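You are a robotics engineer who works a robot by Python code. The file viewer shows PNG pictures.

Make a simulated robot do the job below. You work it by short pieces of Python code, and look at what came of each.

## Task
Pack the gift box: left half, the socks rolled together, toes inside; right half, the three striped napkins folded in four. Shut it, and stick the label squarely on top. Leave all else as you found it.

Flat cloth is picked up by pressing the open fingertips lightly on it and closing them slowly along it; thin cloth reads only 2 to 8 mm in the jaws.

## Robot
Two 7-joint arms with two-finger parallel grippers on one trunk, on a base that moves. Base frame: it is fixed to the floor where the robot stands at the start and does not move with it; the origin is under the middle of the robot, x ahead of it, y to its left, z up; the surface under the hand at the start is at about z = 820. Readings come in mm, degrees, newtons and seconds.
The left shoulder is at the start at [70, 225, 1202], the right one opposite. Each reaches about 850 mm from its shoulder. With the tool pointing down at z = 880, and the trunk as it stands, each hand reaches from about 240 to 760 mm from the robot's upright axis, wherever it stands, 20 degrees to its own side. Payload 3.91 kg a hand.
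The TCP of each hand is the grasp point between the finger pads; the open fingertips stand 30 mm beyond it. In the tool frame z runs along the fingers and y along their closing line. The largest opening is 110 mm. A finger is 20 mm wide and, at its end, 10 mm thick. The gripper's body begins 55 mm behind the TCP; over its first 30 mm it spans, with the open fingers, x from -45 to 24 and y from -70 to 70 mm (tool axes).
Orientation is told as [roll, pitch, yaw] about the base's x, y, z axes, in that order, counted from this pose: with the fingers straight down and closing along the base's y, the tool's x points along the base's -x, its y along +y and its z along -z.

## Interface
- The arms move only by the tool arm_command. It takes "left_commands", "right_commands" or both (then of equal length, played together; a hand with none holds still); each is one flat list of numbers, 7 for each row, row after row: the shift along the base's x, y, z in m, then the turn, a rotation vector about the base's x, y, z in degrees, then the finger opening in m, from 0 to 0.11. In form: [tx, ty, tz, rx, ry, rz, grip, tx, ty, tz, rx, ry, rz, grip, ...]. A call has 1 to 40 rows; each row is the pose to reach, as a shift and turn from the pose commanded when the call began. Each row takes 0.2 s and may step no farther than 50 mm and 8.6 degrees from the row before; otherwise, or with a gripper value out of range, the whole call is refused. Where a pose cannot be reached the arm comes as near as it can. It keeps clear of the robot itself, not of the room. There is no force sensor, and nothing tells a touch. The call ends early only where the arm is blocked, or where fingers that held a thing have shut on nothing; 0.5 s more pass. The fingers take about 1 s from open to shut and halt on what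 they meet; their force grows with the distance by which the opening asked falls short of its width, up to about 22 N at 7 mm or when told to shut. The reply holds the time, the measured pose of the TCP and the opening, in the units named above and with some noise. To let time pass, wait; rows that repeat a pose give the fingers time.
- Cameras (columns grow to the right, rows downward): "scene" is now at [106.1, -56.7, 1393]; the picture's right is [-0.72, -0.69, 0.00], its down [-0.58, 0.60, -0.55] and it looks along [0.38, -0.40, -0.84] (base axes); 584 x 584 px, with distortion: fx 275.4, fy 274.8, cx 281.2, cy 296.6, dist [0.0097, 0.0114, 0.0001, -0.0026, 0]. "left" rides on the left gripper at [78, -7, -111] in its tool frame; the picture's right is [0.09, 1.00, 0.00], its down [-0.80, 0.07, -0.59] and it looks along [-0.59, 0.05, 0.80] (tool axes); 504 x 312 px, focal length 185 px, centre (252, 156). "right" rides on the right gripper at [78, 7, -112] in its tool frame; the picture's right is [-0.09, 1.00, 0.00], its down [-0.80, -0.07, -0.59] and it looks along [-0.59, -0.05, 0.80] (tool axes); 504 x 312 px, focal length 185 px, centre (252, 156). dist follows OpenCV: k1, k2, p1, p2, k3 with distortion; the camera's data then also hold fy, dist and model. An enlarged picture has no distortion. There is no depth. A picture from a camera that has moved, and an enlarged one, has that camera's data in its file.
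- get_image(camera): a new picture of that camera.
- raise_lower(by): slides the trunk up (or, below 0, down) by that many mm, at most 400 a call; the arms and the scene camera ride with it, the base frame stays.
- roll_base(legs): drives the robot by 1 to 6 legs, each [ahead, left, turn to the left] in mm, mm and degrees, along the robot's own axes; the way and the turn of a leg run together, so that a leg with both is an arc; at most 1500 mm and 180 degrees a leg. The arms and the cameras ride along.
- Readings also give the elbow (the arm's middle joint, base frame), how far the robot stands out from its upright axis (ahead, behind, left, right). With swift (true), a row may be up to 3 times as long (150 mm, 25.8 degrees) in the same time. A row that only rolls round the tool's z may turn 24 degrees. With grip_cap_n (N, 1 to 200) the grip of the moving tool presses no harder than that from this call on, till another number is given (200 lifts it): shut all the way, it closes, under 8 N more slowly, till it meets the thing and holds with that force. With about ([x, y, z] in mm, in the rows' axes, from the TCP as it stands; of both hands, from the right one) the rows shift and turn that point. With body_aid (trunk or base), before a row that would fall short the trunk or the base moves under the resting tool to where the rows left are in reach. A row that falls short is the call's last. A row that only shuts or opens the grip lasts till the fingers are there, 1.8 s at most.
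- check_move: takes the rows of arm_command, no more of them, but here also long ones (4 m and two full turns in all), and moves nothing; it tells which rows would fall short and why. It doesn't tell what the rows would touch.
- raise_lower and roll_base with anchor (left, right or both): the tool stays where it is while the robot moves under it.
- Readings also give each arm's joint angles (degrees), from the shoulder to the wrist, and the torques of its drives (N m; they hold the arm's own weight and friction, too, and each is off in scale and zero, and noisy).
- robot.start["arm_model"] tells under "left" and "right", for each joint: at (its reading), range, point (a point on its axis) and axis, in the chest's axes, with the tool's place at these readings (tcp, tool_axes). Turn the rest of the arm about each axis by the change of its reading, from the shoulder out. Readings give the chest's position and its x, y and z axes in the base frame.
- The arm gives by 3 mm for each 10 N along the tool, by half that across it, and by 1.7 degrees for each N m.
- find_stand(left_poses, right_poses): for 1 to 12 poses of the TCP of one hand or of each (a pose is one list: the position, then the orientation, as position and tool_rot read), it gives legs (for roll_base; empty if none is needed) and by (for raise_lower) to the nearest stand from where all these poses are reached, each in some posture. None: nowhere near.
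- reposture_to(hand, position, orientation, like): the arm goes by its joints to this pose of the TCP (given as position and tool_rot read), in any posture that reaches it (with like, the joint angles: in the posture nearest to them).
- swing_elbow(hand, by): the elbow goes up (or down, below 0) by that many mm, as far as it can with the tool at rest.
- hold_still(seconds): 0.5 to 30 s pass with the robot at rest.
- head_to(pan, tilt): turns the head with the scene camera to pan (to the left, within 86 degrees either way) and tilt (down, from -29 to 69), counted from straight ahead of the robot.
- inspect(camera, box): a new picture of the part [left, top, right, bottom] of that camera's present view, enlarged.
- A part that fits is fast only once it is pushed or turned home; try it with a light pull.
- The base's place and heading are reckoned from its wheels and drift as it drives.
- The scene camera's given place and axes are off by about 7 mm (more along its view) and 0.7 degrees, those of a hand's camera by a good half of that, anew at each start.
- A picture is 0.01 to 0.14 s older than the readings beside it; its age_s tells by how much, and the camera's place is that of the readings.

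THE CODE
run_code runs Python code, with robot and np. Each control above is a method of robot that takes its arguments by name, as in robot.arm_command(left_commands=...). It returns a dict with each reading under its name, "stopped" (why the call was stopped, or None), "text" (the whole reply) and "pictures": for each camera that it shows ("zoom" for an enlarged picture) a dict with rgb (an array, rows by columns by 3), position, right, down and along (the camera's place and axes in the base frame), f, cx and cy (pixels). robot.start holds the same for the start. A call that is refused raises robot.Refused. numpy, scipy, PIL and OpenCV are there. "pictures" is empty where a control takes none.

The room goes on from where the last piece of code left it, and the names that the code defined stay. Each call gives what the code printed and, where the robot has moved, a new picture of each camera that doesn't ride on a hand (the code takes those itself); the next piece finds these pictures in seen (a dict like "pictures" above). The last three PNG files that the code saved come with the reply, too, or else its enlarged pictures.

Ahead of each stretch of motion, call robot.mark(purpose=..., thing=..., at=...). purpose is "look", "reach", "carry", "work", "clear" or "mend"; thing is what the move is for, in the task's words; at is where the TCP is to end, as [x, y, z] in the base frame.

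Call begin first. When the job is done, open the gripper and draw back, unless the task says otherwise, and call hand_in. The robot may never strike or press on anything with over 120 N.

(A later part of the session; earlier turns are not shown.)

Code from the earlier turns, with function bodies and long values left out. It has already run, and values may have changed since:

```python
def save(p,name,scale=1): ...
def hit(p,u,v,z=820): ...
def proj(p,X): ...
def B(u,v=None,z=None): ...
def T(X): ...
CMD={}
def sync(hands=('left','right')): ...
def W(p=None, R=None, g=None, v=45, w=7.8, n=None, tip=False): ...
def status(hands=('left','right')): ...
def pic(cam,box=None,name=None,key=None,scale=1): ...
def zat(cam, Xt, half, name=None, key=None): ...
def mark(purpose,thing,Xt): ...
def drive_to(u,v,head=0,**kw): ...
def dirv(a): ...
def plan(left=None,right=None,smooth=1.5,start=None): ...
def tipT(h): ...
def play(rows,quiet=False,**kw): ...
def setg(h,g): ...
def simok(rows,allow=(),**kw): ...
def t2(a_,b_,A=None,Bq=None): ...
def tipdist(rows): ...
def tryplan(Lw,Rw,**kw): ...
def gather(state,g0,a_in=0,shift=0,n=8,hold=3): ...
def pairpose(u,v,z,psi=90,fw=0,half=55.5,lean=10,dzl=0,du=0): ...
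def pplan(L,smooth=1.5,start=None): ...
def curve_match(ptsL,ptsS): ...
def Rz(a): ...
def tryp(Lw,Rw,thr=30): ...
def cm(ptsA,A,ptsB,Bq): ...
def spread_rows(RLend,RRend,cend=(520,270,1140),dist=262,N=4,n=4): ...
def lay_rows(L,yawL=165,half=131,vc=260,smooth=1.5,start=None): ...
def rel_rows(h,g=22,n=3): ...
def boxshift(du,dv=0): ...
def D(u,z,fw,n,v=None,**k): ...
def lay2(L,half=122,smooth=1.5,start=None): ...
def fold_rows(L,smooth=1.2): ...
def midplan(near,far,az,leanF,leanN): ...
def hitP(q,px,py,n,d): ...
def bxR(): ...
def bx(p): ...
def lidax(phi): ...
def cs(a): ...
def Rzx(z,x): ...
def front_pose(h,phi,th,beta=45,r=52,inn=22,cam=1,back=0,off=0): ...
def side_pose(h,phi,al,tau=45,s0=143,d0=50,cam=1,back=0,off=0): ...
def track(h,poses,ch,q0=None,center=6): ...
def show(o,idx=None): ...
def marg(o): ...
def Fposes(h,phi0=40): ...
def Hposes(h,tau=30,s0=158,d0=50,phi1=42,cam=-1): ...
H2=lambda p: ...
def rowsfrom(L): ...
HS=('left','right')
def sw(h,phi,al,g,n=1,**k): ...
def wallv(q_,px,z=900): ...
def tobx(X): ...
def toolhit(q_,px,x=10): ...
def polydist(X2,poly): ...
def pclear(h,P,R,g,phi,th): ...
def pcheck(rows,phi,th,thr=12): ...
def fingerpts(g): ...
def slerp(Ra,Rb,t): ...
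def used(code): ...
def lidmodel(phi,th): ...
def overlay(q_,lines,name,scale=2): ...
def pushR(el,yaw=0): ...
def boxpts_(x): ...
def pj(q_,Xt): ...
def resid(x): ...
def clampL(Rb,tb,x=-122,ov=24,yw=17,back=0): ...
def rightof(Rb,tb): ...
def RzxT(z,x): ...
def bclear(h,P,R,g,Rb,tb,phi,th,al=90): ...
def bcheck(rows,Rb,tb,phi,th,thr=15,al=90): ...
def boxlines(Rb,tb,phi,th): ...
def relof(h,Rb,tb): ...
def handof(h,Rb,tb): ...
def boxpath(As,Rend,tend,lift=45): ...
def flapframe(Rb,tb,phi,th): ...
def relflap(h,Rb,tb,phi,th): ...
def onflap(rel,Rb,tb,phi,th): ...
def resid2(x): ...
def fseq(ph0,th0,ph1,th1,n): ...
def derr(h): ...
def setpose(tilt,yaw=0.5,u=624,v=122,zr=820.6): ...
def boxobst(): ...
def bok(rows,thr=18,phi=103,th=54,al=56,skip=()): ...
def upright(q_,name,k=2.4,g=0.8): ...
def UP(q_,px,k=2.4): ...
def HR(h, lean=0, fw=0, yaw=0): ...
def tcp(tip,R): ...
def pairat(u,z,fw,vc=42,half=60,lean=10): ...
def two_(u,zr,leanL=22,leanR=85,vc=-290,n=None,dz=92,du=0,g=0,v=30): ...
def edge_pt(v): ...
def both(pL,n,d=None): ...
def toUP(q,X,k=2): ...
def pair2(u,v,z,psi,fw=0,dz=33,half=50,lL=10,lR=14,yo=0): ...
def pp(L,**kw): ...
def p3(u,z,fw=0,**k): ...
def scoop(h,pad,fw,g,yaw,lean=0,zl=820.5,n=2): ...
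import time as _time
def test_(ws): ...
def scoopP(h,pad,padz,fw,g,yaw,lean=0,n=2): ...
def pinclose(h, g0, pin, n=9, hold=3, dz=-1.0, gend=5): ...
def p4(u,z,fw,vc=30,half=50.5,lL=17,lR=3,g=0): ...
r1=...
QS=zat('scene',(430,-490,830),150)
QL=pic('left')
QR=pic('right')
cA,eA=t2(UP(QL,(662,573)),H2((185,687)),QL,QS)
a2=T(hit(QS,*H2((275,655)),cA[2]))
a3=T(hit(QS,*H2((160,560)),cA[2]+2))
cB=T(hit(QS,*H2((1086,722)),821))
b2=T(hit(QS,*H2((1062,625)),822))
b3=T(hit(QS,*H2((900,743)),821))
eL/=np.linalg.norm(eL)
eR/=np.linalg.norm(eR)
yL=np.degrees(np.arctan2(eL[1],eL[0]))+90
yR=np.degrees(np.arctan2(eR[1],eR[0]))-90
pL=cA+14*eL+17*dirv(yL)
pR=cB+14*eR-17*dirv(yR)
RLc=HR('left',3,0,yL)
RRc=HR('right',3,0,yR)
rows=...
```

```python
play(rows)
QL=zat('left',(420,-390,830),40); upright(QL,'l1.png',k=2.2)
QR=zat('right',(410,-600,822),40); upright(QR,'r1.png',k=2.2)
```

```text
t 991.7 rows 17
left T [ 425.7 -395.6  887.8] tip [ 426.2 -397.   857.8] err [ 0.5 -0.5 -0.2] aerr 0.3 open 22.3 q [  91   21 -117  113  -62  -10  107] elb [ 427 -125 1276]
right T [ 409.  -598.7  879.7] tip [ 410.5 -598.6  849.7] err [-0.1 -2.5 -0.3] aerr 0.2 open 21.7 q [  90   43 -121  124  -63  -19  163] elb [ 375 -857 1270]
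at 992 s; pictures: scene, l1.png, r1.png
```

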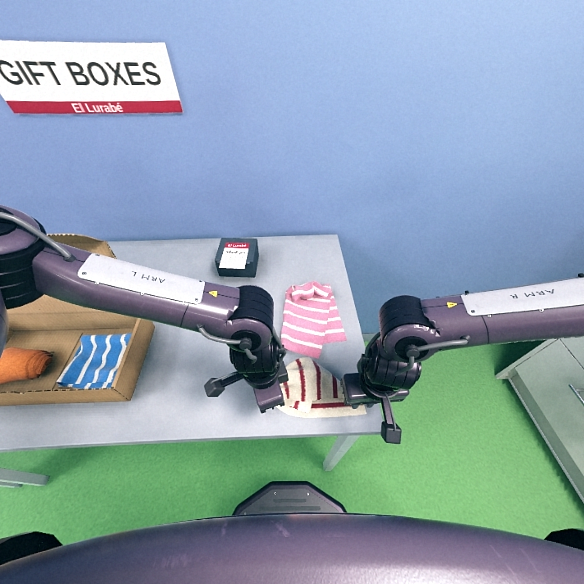

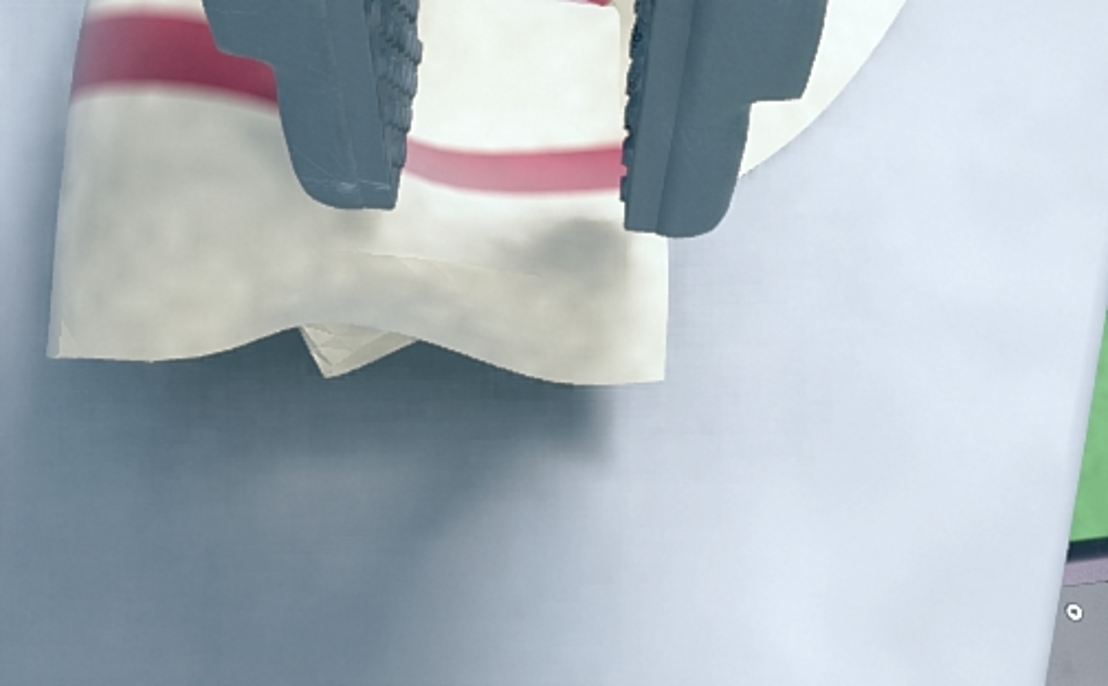

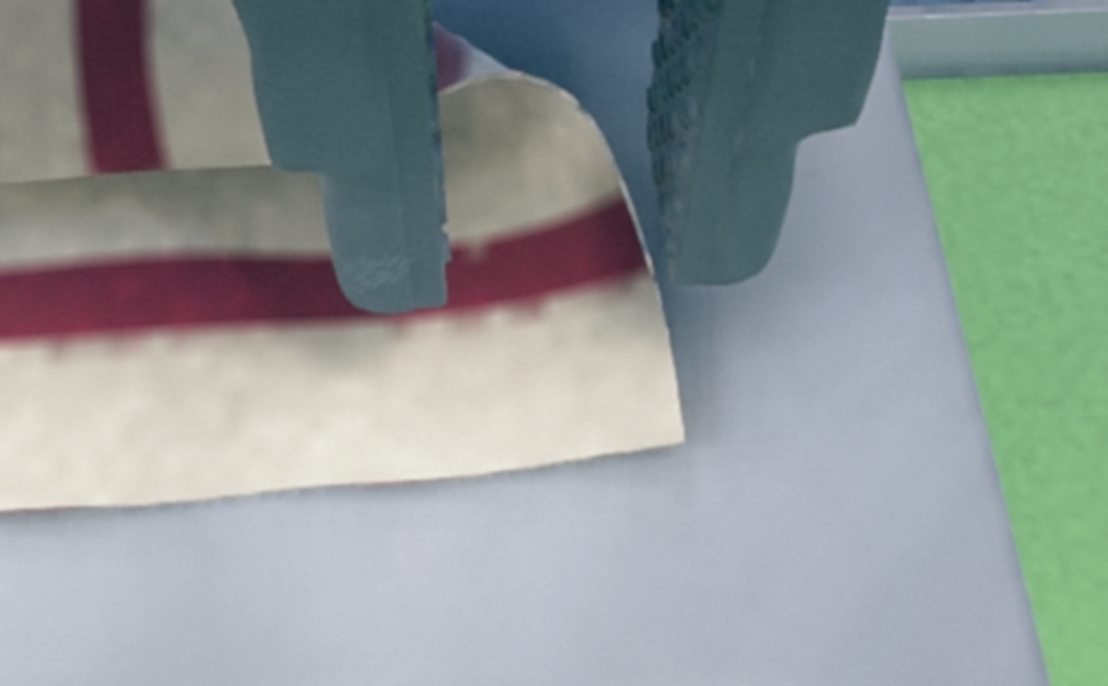

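```python
cA=T(hit(QL,*UP(QL,(664,380),2.2),832.6)); cB=T(hit(QR,*UP(QR,(685,441),2.2),821)); b2=T(hit(QR,*UP(QR,(657,285),2.2),823)); print(cA.round(1),cB.round(1),b2.round(1))
gg={h:CMD[h][2] for h in HS}; sync(); [setg(h,gg[h]) for h in HS]
pL=cA+13*eL+8*dirv(yL); pR=cB+14*eR-17.5*dirv(yR)
mark('mend','cream napkin',(410,-500,852))
r1=plan([W([pL[0],pL[1],845],RLc,28,tip=True,n=3),W([pL[0],pL[1],822.6],RLc,28,tip=True,n=4)],[W([pR[0],pR[1],835],RRc,22,tip=True,n=3),W([pR[0],pR[1],820.0],RRc,22,tip=True,n=4)],smooth=0.6)
simok(r1,allow=('table',)); play(r1)
r2={'left':gather(CMD['left'],28,yL,11,n=7,hold=2),'right':gather(CMD['right'],22,0,0,n=7,hold=2)}
play(r2); setg('left',0); setg('right',0)
tL,tR=tipT('left'),tipT('right')
r3=plan([W(tL+[0,2,45],None,0,tip=True,n=4)],[W(tR+[3,0,45],None,0,tip=True,n=4)]); play(r3)
QL=zat('left',tL+[0,0,30],45); upright(QL,'l1.png',k=2.2)
QR=zat('right',tR+[0,0,30],45); upright(QR,'r1.png',k=2.2)
```

```text
[ 406.  -389.5  832.6] [ 397.8 -614.2  821. ] [ 416.6 -612.4  823. ]
left rows 8 ikerr 0.0 qmin [  81   21 -116  109  -64  -17  103] qmax [  90   22 -113  112  -63  -11  107] 
   near {('finger', 'table'): (4, 7)}
right rows 8 ikerr 0.0 qmin [  71   45 -116  118  -69  -27  155] qmax [  86   46 -104  123  -65  -20  161] 
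   near {('finger', 'table'): (1, 7)}
t 993.7 rows 8
left T [ 416.8 -398.   854.4] tip [ 417.4 -399.6  824.4] err [-0.4 -0.1  1.8] aerr 0.4 open 28.5 q [  88   19 -120  111  -58  -14  106] elb [ 430 -133 1256]
right T [ 408.7 -595.4  851.5] tip [ 410.4 -595.3  821.5] err [-0.3  0.5  1.5] aerr 0.4 open 21.7 q [  84   42 -119  120  -62  -23  160] elb [ 374 -855 1243]
t 995.8 rows 9
left T [ 426.9 -394.7  854.6] tip [ 427.4 -396.3  824.6] err [-0.7 -0.3  2. ] aerr 0.2 open 2.2 q [  88   20 -120  109  -58  -12  104] elb [ 428 -129 1257]
right T [ 408.7 -595.4  851.5] tip [ 410.3 -595.2  821.5] err [-0.3  0.5  1.5] aerr 0.3 open 0.0 q [  84   42 -119  120  -62  -23  160] elb [ 374 -855 1242]
t 998.0 rows 6
left T [ 427.8 -392.7  898.1] tip [ 428.3 -394.3  868.1] err [ 0.1 -0.3  0.5] aerr 0.2 open 2.2 q [  94   22 -117  115  -62   -8  108] elb [ 426 -120 1285]
right T [ 412.5 -594.1  895.1] tip [ 414.  -593.9  865.1] err [0.4 1.8 0.1] aerr 0.2 open 0.0 q [  89   44 -115  125  -68  -18  164] elb [ 371 -861 1264]
at 998 s; pictures: scene, l1.png, r1.png
```

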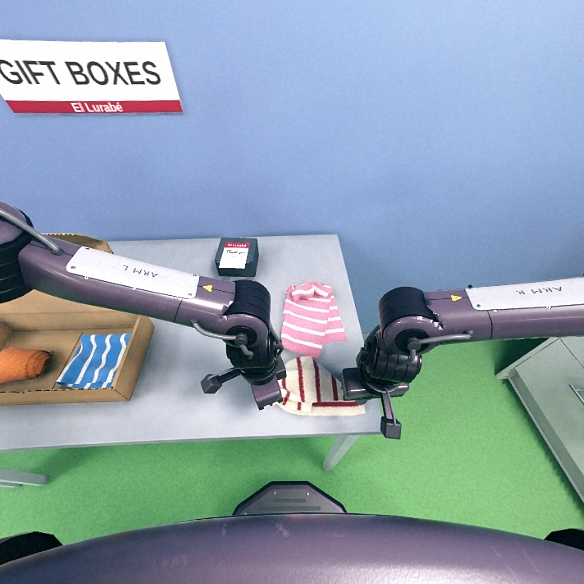

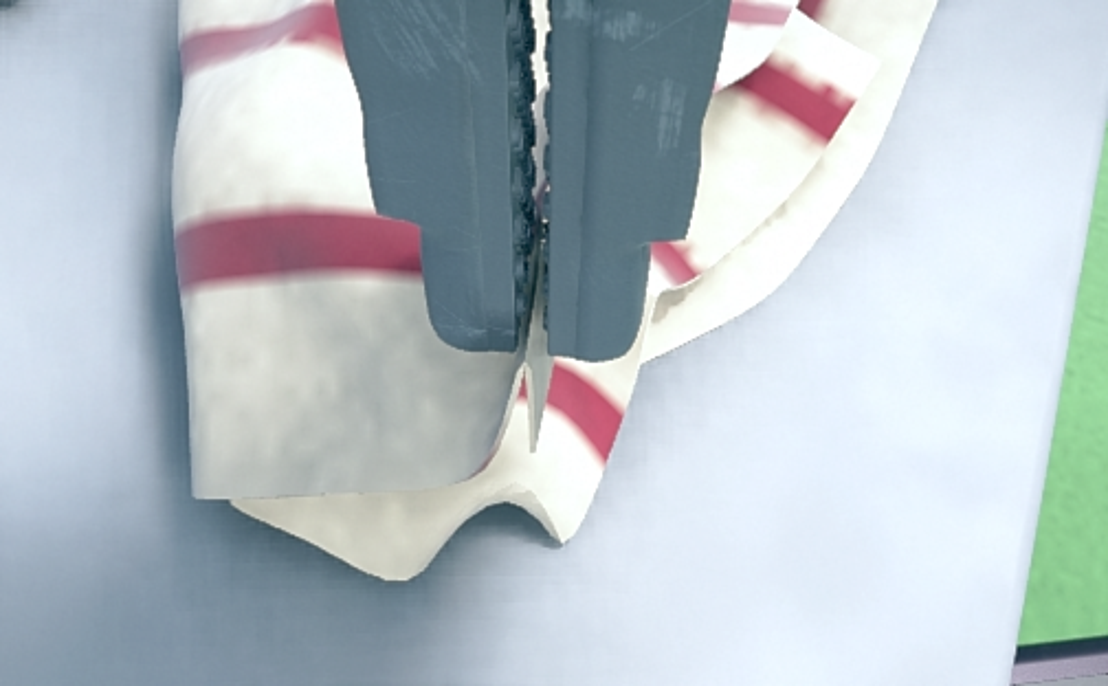

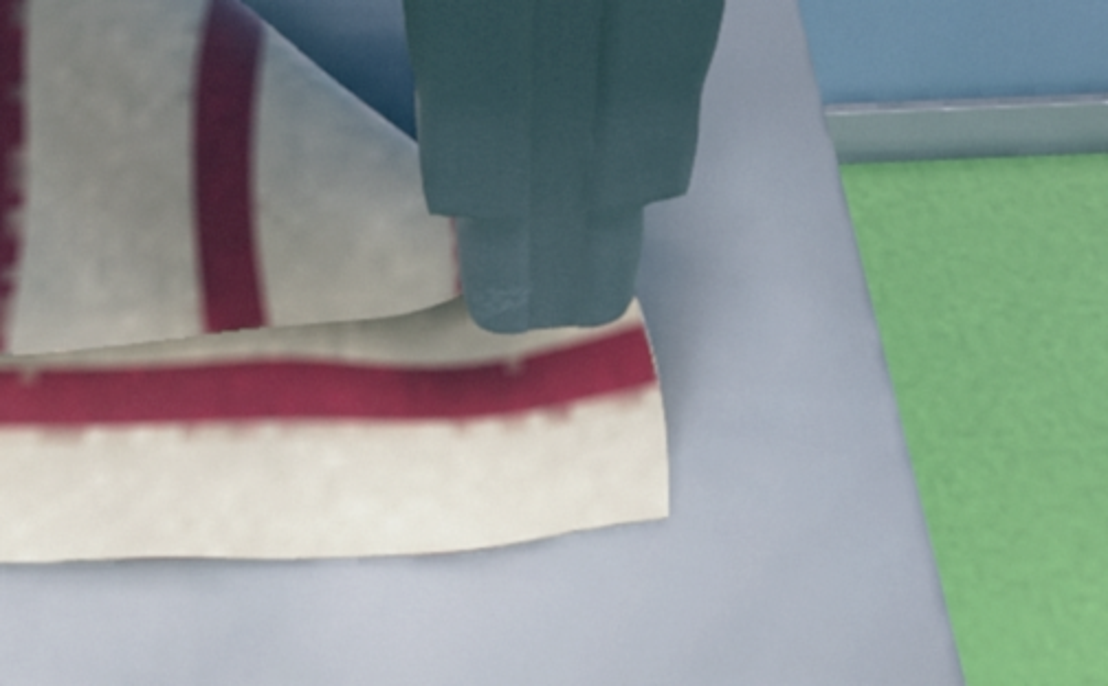

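```python
cB=T(hit(QR,*UP(QR,(668,517),2.2),821)); print(cB.round(1))
pR=cB+14*eR-22*dirv(yR)
mark('mend','cream napkin',(pR[0],pR[1],850))
r1=plan(None,[W([pR[0],pR[1],848],RRc,34,tip=True,n=4),W([pR[0],pR[1],830],RRc,34,tip=True,n=2),W([pR[0],pR[1],819.6],RRc,34,tip=True,n=3)],smooth=0.6)
simok(r1,allow=('table',)); play(r1)
QR=zat('right',(pR[0],pR[1],825),35); upright(QR,'r2.png',k=2.2)
play({'right':gather(CMD['right'],34,0,0,n=8,hold=2)}); setg('right',0)
tR=tipT('right')
r3=plan(None,[W(tR+[3,0,45],None,0,tip=True,n=4)]); play(r3)
QR=zat('right',tR+[0,0,30],45); upright(QR,'r1.png',k=2.2)
```

```text
[ 398.1 -612.2  821. ]
right rows 10 ikerr 0.0 qmin [  71   45 -113  118  -71  -27  156] qmax [  86   45 -103  124  -69  -19  162] 
   near {('finger', 'table'): (1, 9)}
t 1000.4 rows 10
right T [ 409.1 -587.   851.5] tip [ 410.8 -586.9  821.5] err [0.1 2.4 1.9] aerr 0.3 open 34.1 q [  84   41 -118  120  -62  -23  161] elb [ 379 -848 1240]
t 1004.6 rows 10
right T [ 409.7 -586.8  851.5] tip [ 411.3 -586.7  821.5] err [0.7 2.6 1.9] aerr 0.1 open 1.9 q [  84   41 -118  119  -62  -23  161] elb [ 379 -848 1240]
t 1006.1 rows 6
right T [ 412.9 -587.2  894.3] tip [ 414.4 -587.1  864.3] err [ 0.8  2.1 -0.3] aerr 0.0 open 1.9 q [  89   42 -116  124  -68  -18  166] elb [ 377 -854 1265]
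at 1006 s; pictures: scene, r2.png, r1.png
```

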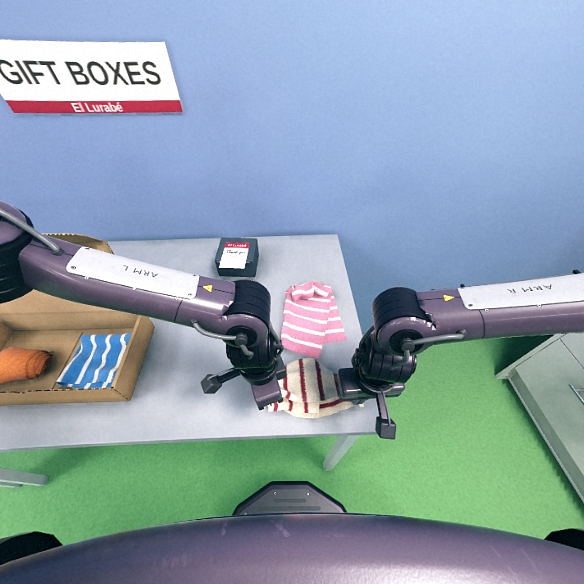

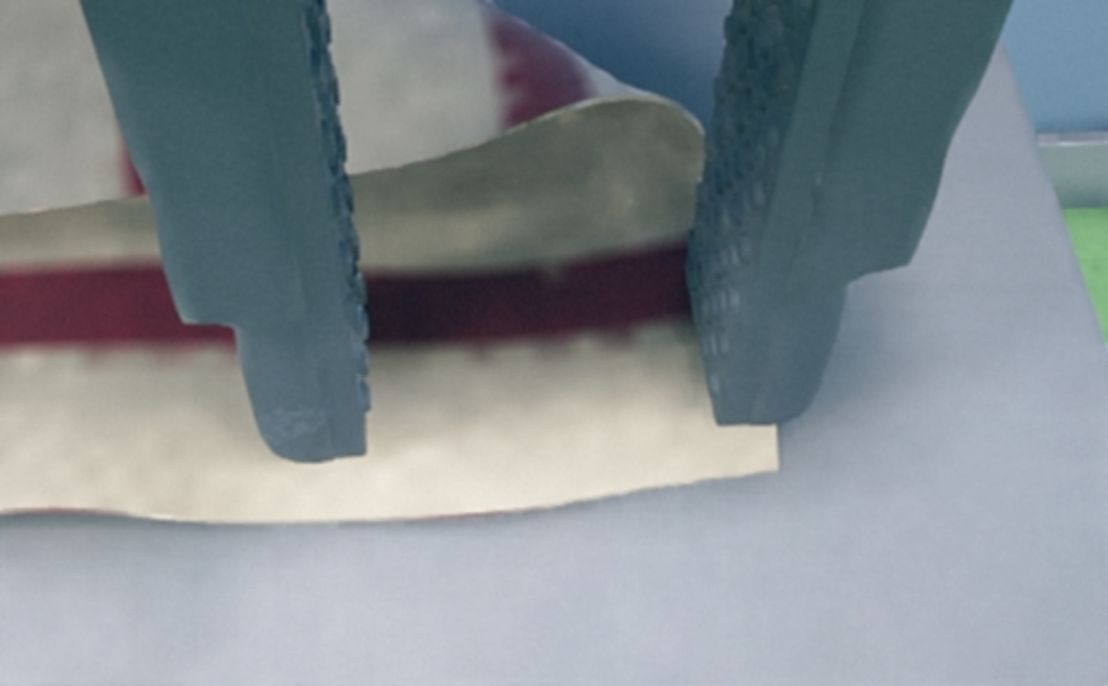

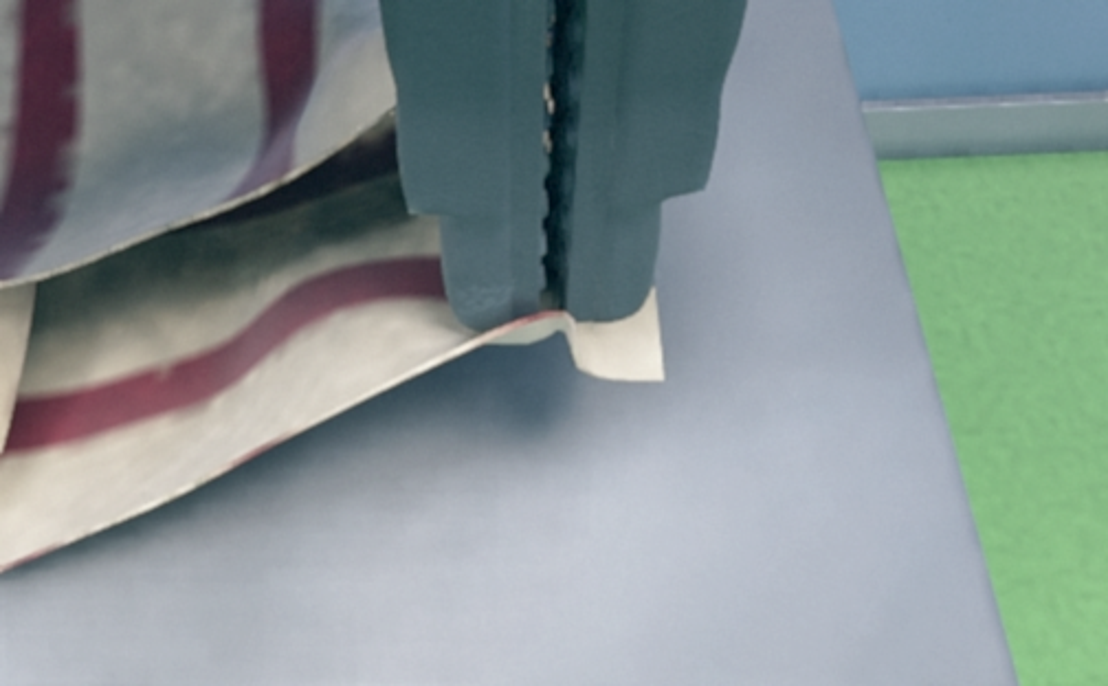

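```python
def two2(u,z,vc,half,fw=0,yL=0,yR=0,lL=8,lR=8,g=0,duL=0,dzL=0):
    return W((u+duL,vc+half,z+dzL),HR('left',lL,fw,yL),g,tip=True),W((u,vc-half,z),HR('right',lR,fw,yR),g,tip=True)
mark('mend','cream napkin',(460,-470,1195))
L=[(4,two2(435,940,-490,105,yL=12,yR=-60,lL=5,lR=5)),(4,two2(450,1050,-480,122,yL=4,yR=-28)),(5,two2(462,1165,-470,131))]
rows=pp(L); print(tipdist(rows)); simok(rows); play(rows)
_time.sleep(1.5)
QS=zat('scene',(462,-470,1000),210,'s1.png')
QL=pic('left'); upright(QL,'l1.png')
QR=pic('right'); upright(QR,'r1.png')
```

```text
[197, 200, 203, 207, 212, 219, 227, 235, 242, 247, 251, 254, 258, 261, 262]
left rows 15 ikerr 0.0 qmin [  93   22 -116  114  -72   -8   83] qmax [ 140   39 -108  125  -63   40  107] 
   near {}
right rows 15 ikerr 0.0 qmin [  88   44 -117  122  -77  -18   73] qmax [ 144   55 -110  132  -69   40  162] 
   near {}
t 1009.6 rows 15
left T [ 461.9 -336.8 1196.6] tip [ 462.  -341.3 1166.9] err [-0.1 -1.9  1.9] aerr 0.7 open 2.2 q [ 141   39 -112  120  -70   41   83] elb [ 300  -41 1463]
right T [ 462.6 -600.9 1196.2] tip [ 462.7 -596.4 1166.5] err [0.6 4.3 1.5] aerr 0.7 open 1.9 q [ 146   47 -119  122  -74   41   74] elb [ 272 -874 1452]
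at 1011 s; pictures: scene, s1.png, l1.png, r1.png
```

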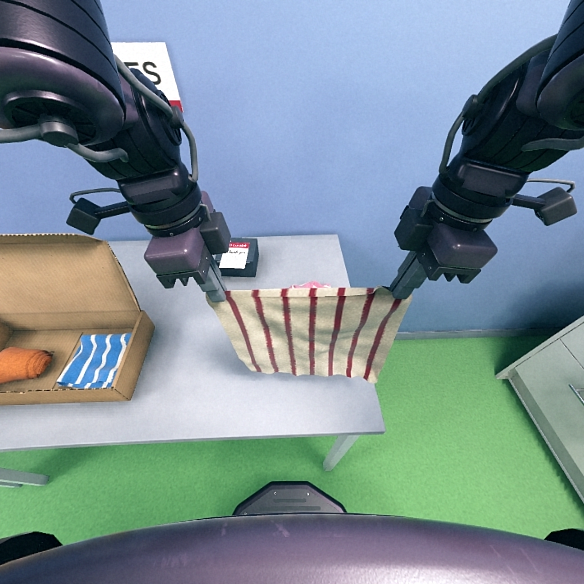

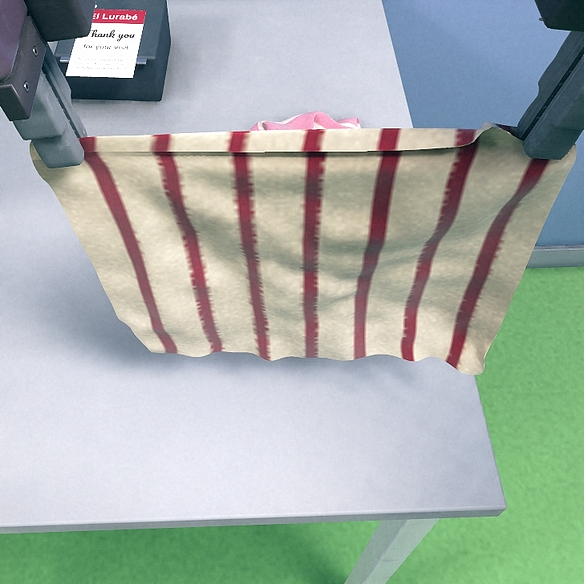

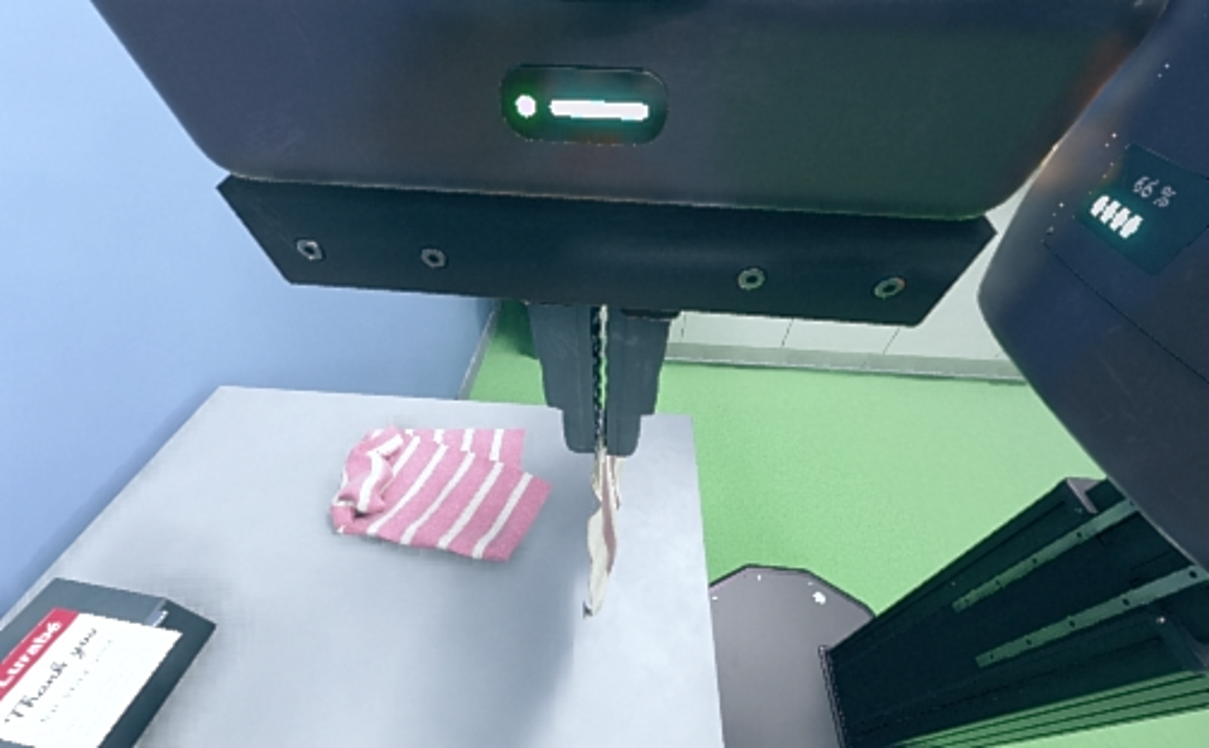

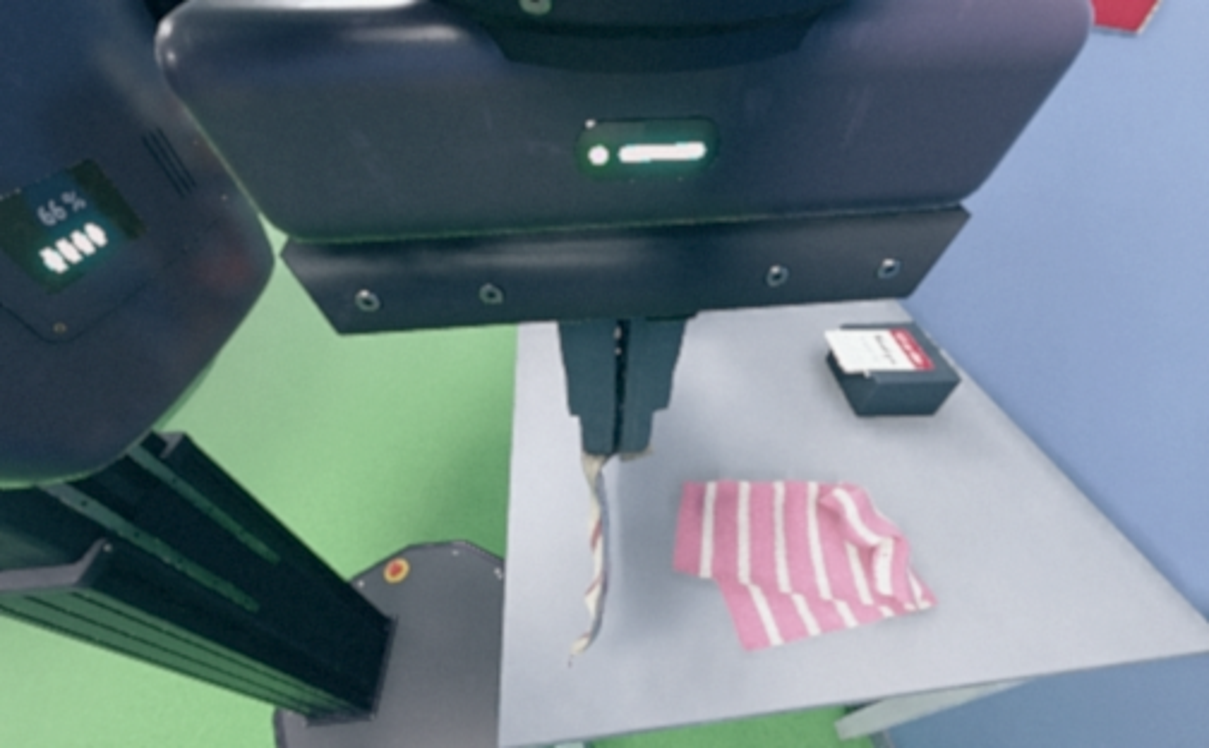

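```python
QL2=zat('left',(462,-335,900),35); upright(QL2,'l1.png',k=2.2)
QR2=zat('right',(450,-610,900),35); upright(QR2,'r1.png',k=2.2)
QS2=zat('scene',(462,-470,890),190); save(QS2,'s1.png',2)
print('edge',T(hit(QS,100,520,820)).round(1),T(hit(QS,480,510,820)).round(1))
```

```text
edge [ 355.5 -316.6  820. ] [ 360.2 -627.1  820. ]
at 1011 s; pictures: l1.png, r1.png, s1.png
```

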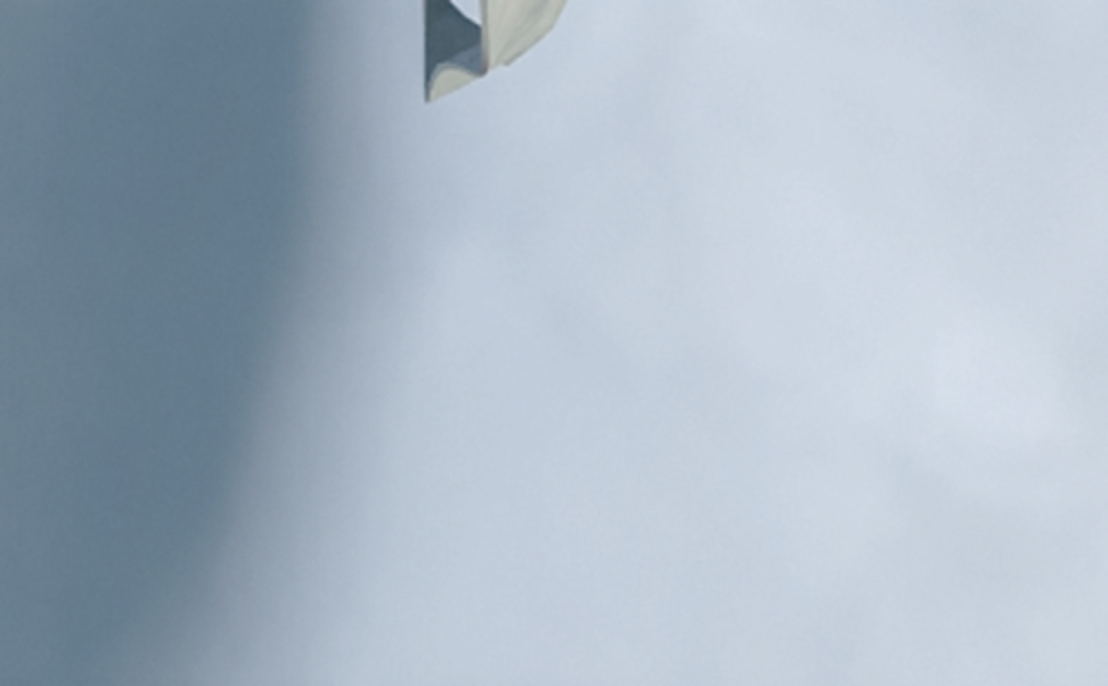

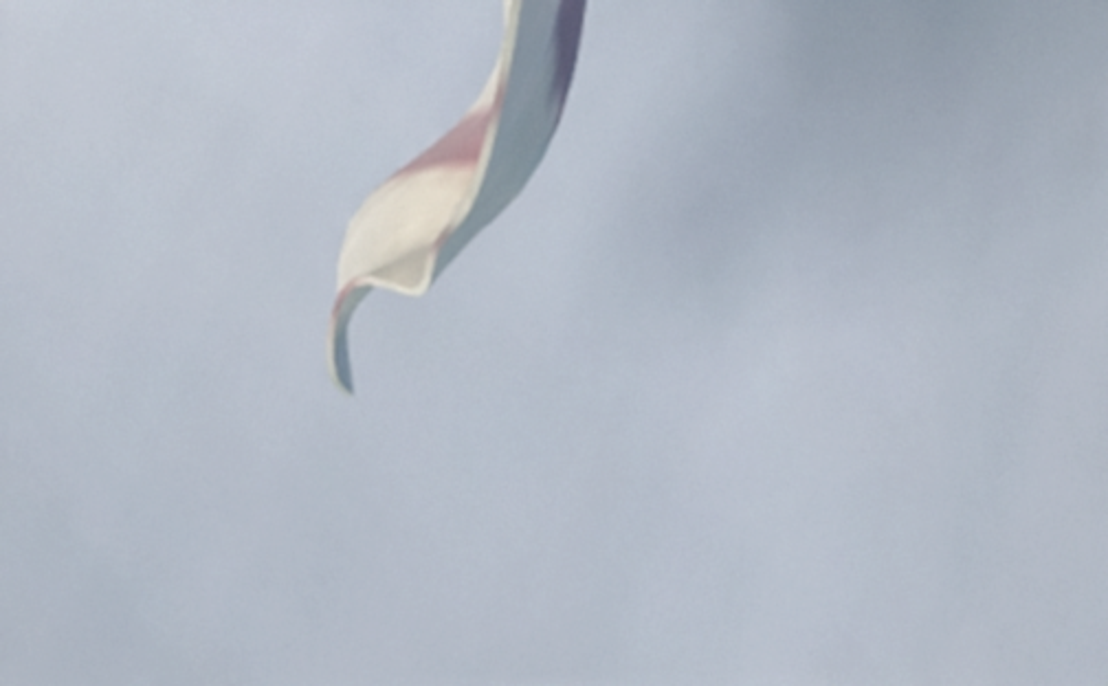

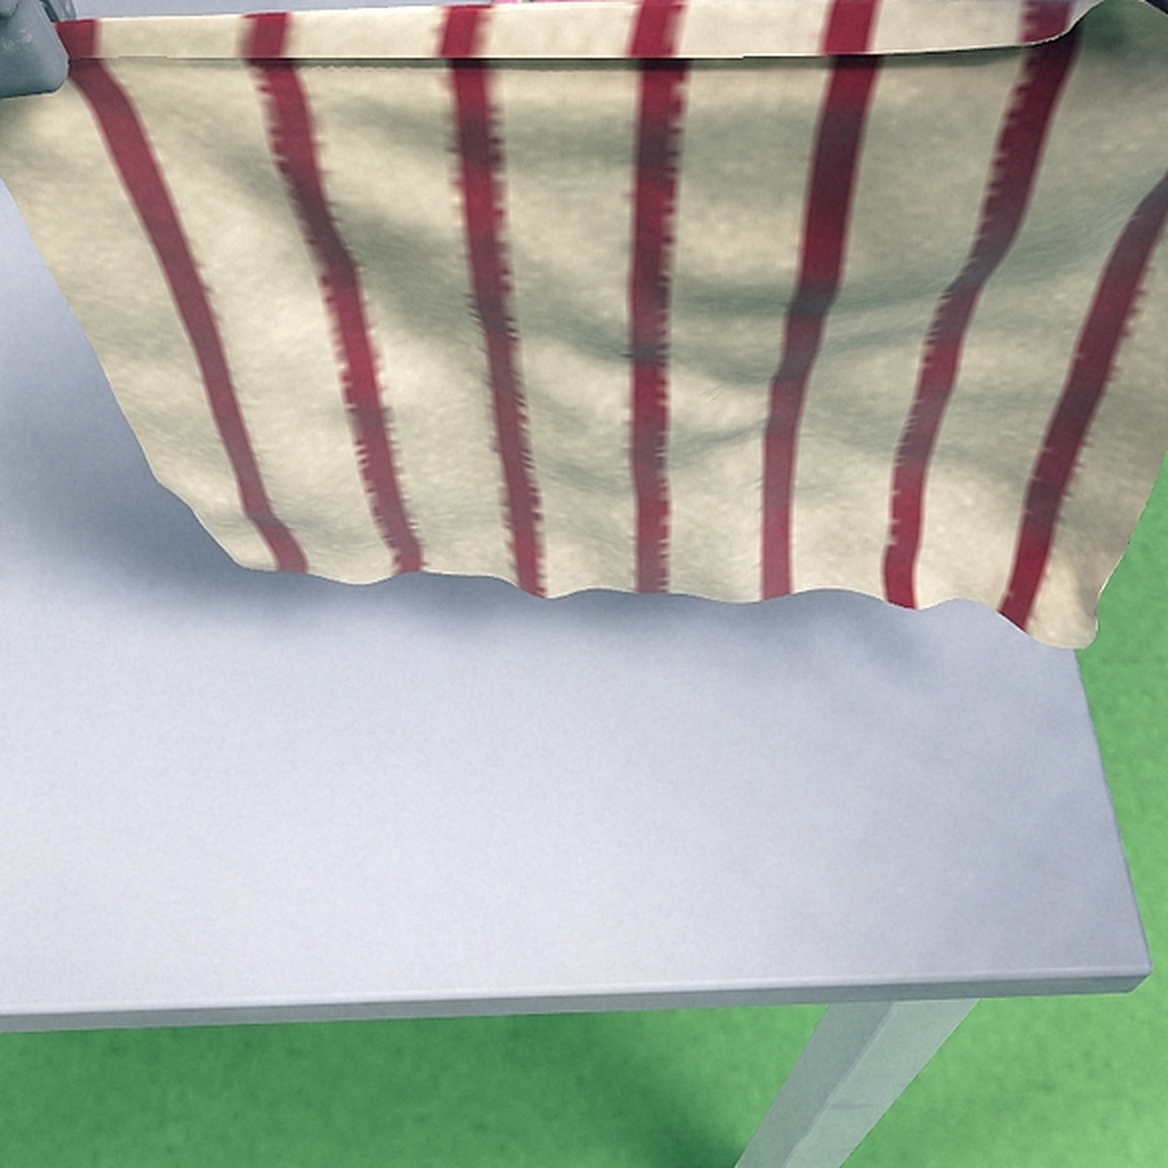

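```python
print(t2(UP(QL2,(500,66),2.2),H2((240,567)),QL2,QS2),t2(UP(QR2,(352,393),2.2),H2((1090,645)),QR2,QS2))
mark('mend','cream napkin',(340,-345,1190))
rows=pp([(3,two2(440,1160,-455,125,dzL=6))]); simok(rows); play(rows,quiet=True)
drive_to(12,-345,0); setg('left',0); setg('right',0); status()
QS=zat('scene',(380,-350,1000),220,'s1.png')
print('edge',T(hit(pic('scene'),*proj(pic('scene'),B((357,-350,820)))[0],820)))
```

```text
(array([ 468.4, -360.1,  897.5]), [1.9, 1.9]) (array([ 429.9, -618.3,  919.9]), [1.6, 1.6])
left rows 5 ikerr 0.0 qmin [ 141   38 -113  120  -71   40   83] qmax [ 142   42 -111  124  -70   41   85] 
   near {}
right rows 5 ikerr 0.0 qmin [ 144   47 -119  122  -75   40   73] qmax [ 146   47 -114  126  -74   40   80] 
   near {}
base [   9.1 -347.     0. ] 0.1 None [420.0, 260.0, 490.0, 500.0]
left T [ 377.1 -227.  1196.4] tip [ 377.1 -231.3 1166.7] err [0. 0. 0.] aerr 0.0 open 2.2 q [ 143   42 -111  125  -72   41   85] elb [ 226   70 1459]
right T [ 376.5 -483.2 1189.9] tip [ 376.6 -478.9 1160.2] err [0. 0. 0.] aerr 0.0 open 1.9 q [ 145   46 -115  127  -72   40   81] elb [ 211 -774 1452]
edge [ 357.18 -350.26  820.  ]
at 1015 s; pictures: scene, s1.png
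```

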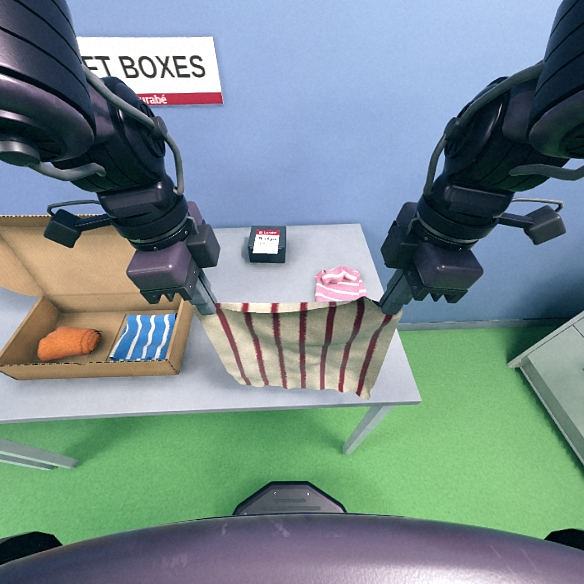

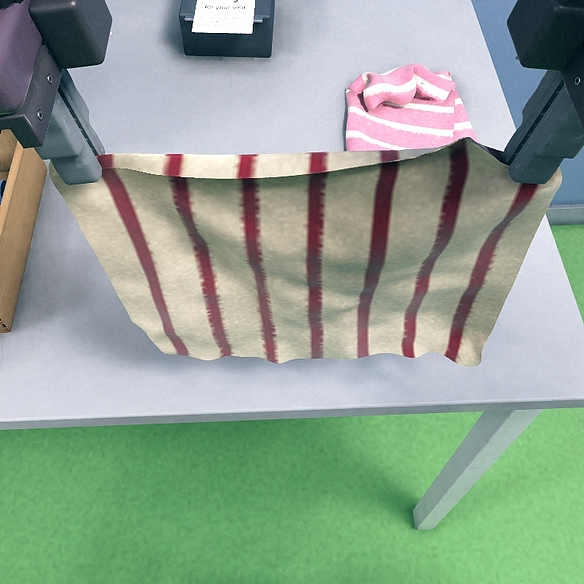

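```python
vc=-350
def t3(u,z,fw=0,duL=0,dzL=20,half=125,vc=-350,g=0): return two2(u,z,vc,half,fw,duL=duL,dzL=dzL,g=g)
L=[(4,t3(328,1105)),(4,t3(328,1040)),(3,t3(400,1030,3)),(4,t3(490,1000,8,duL=6,dzL=19)),(3,t3(550,962,14,duL=10,dzL=17)),(3,t3(552,925,16,duL=6,dzL=20))]
rows=pp(L); simok(rows); bok(rows)
mark('work','cream napkin',(548,-350,962))
play(rows)
QS=zat('scene',(470,-350,830),200); save(QS,'s1.png',2)
QL=pic('left'); upright(QL,'l1.png')
QR=pic('right'); upright(QR,'r1.png')
```

```text
left rows 23 ikerr 0.0 qmin [  97   35 -115   98  -71   -6   60] qmax [ 142   48 -108  139  -59   41   93] 
   near {}
right rows 23 ikerr 0.0 qmin [  94   39 -115   99  -73   -9   56] qmax [ 144   52 -108  140  -58   39   89] 
   near {}
t 1021.8 rows 23
left T [ 550.3 -222.7  973.4] tip [ 558.4 -226.9  944.8] err [ 0.5 -1.9 -0.2] aerr 0.3 open 2.2 q [ 109   32 -126  101  -49    0   67] elb [ 330   28 1353]
right T [ 543.4 -480.5  953. ] tip [ 551.6 -476.1  924.5] err [-0.4 -1.3 -0.6] aerr 0.4 open 1.9 q [ 106   36 -124  102  -48   -4   63] elb [ 325 -732 1334]
at 1022 s; pictures: scene, s1.png, l1.png, r1.png
```

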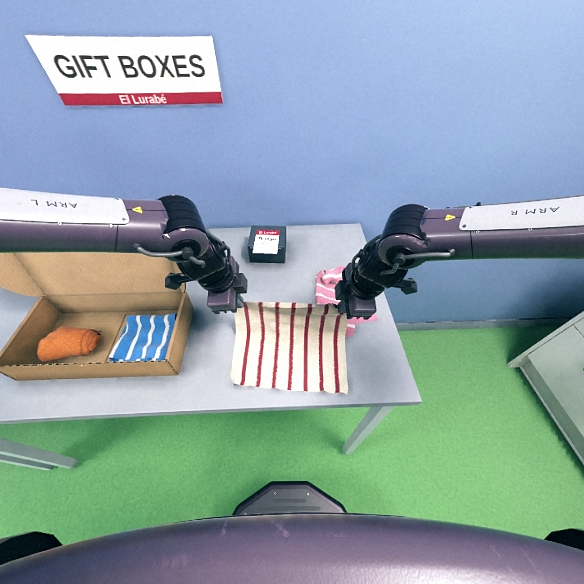

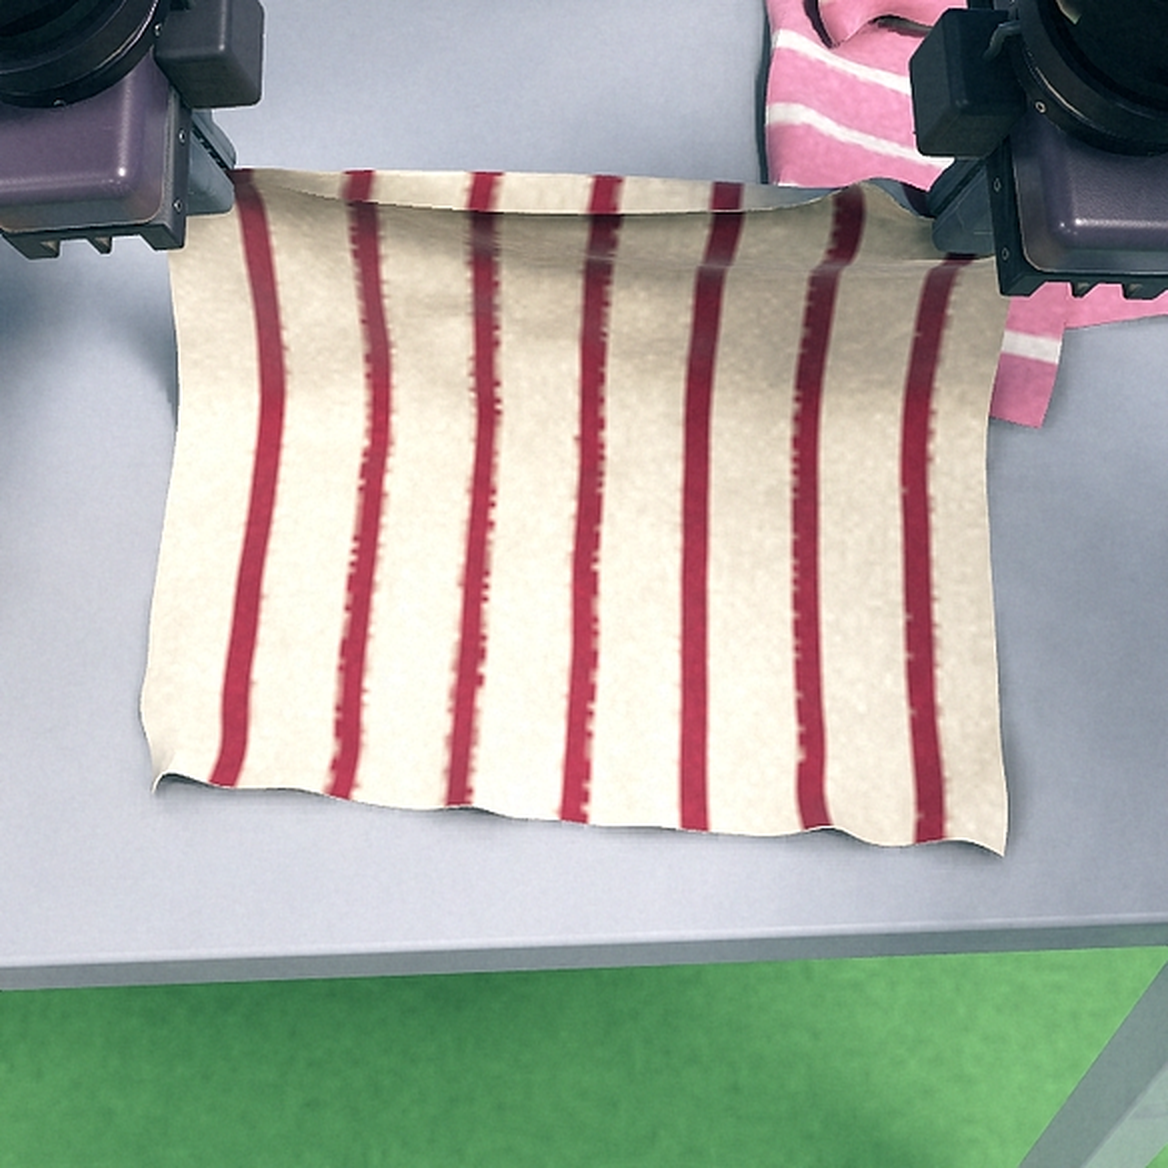

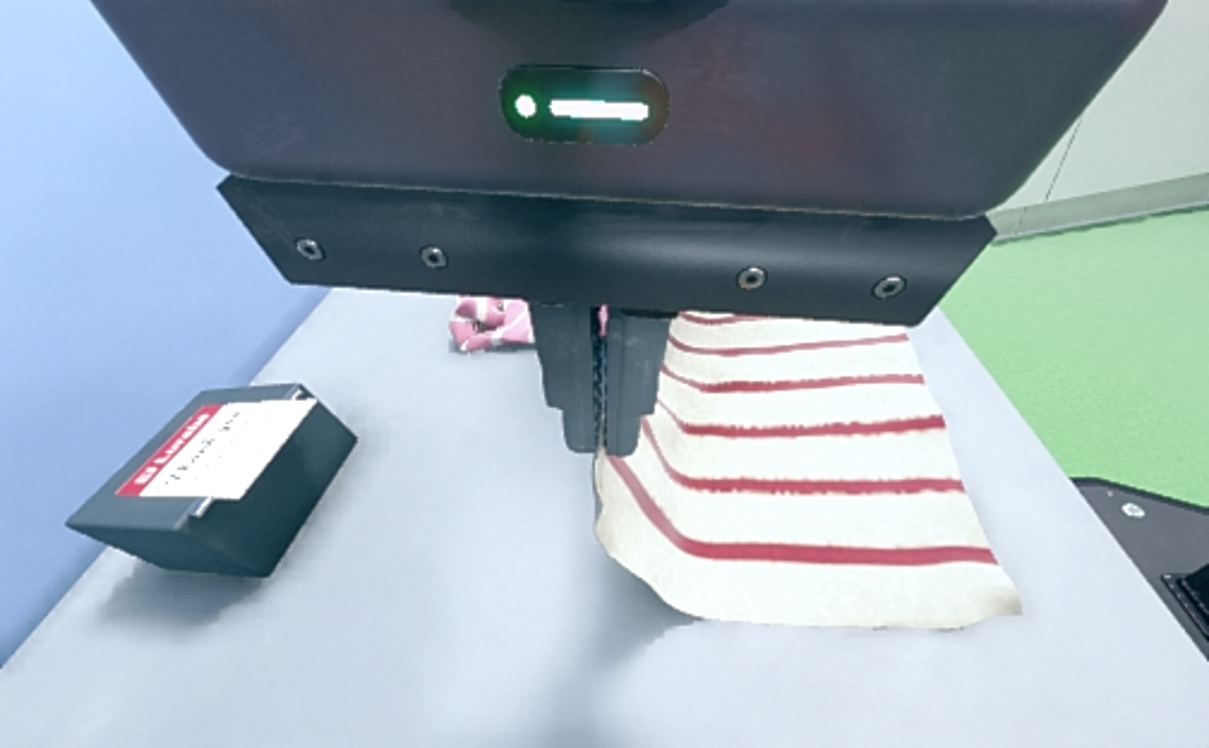

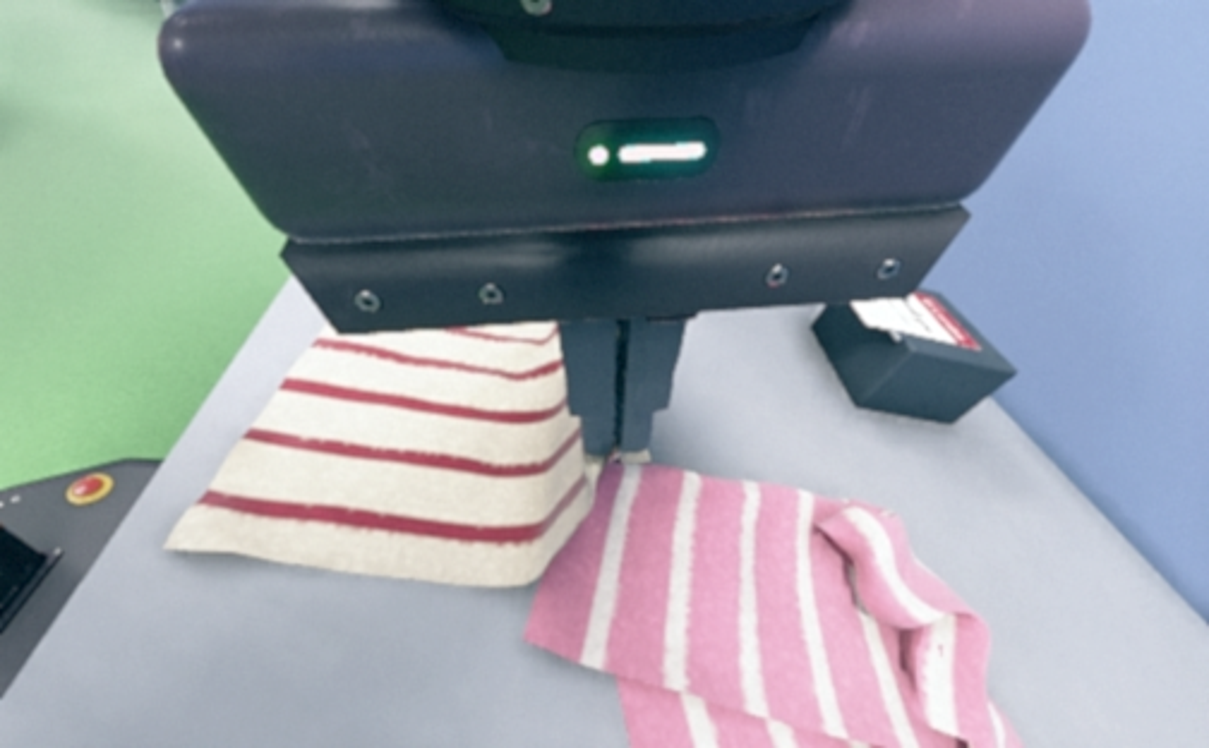

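```python
cL=T(hit(QS,*H2((150,790)),821)); cR=T(hit(QS,*H2((1005,855)),821)); print(cL.round(),cR.round(),T(hit(QL,*UP(QL,(1022,613)),821)).round(),T(hit(QR,*UP(QR,(164,547)),821)).round(),np.linalg.norm(cL-cR))
sL=T(hit(QS,*H2((175,450)),821)); sR=T(hit(QS,*H2((987,480)),821)); print(sL.round(),sR.round())
e1=(cL-cR); e1[2]=0; e1/=np.linalg.norm(e1); e2=np.array([e1[1],-e1[0],0]); yw=np.degrees(np.arctan2(e2[1],e2[0])); print(yw)
mid=(cL+cR)/2+2*e1
def f2(dL,dR,z,fw,dzL=0,half=124,g=0):
    a=mid+half*e1+dL*e2; b=mid-half*e1+dR*e2
    return W((a[0],a[1],z+dzL),HR('left',8,fw,yw),g,tip=True),W((b[0],b[1],z),HR('right',8,fw,yw),g,tip=True)
L=[(3,f2(125,138,918,22,dzL=14)),(3,f2(75,92,893,28,dzL=8)),(4,f2(33,52,856,34,dzL=0,half=122))]
rows=pp(L); simok(rows); bok(rows)
mark('work','cream napkin',(415,-350,880))
play(rows)
QS=zat('scene',(470,-350,830),200); save(QS,'s1.png',2)
QL=pic('left'); upright(QL,'l1.png')
QR=pic('right'); upright(QR,'r1.png')
```

```text
[ 403. -207.  821.] [ 378. -481.  821.] [ 405. -208.  821.] [ 382. -479.  821.] 275.3902177116321
[ 531. -203.  821.] [ 513. -497.  821.]
-5.214552146126217
left rows 12 ikerr 0.0 qmin [  68   34 -121  101  -53  -50   29] qmax [ 106   57 -108  125  -25   -3   64] 
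   near {}
right rows 12 ikerr 0.0 qmin [  68   38 -120  102  -55  -57   46] qmax [ 102   53 -109  125  -33   -6   66] 
   near {}
t 1024.9 rows 12
left T [ 419.8 -218.7  880.4] tip [ 436.  -224.3  855.8] err [ 1.  -0.7 -0.2] aerr 0.2 open 2.2 q [  82   52 -124  125  -22  -48   37] elb [ 274  107 1239]
right T [ 414.7 -472.5  880.3] tip [ 431.6 -469.8  855.7] err [-0.1 -1.4 -0.3] aerr 0.1 open 1.9 q [  86   45 -128  125  -32  -54   61] elb [ 302 -768 1251]
at 1025 s; pictures: scene, s1.png, l1.png, r1.png
```

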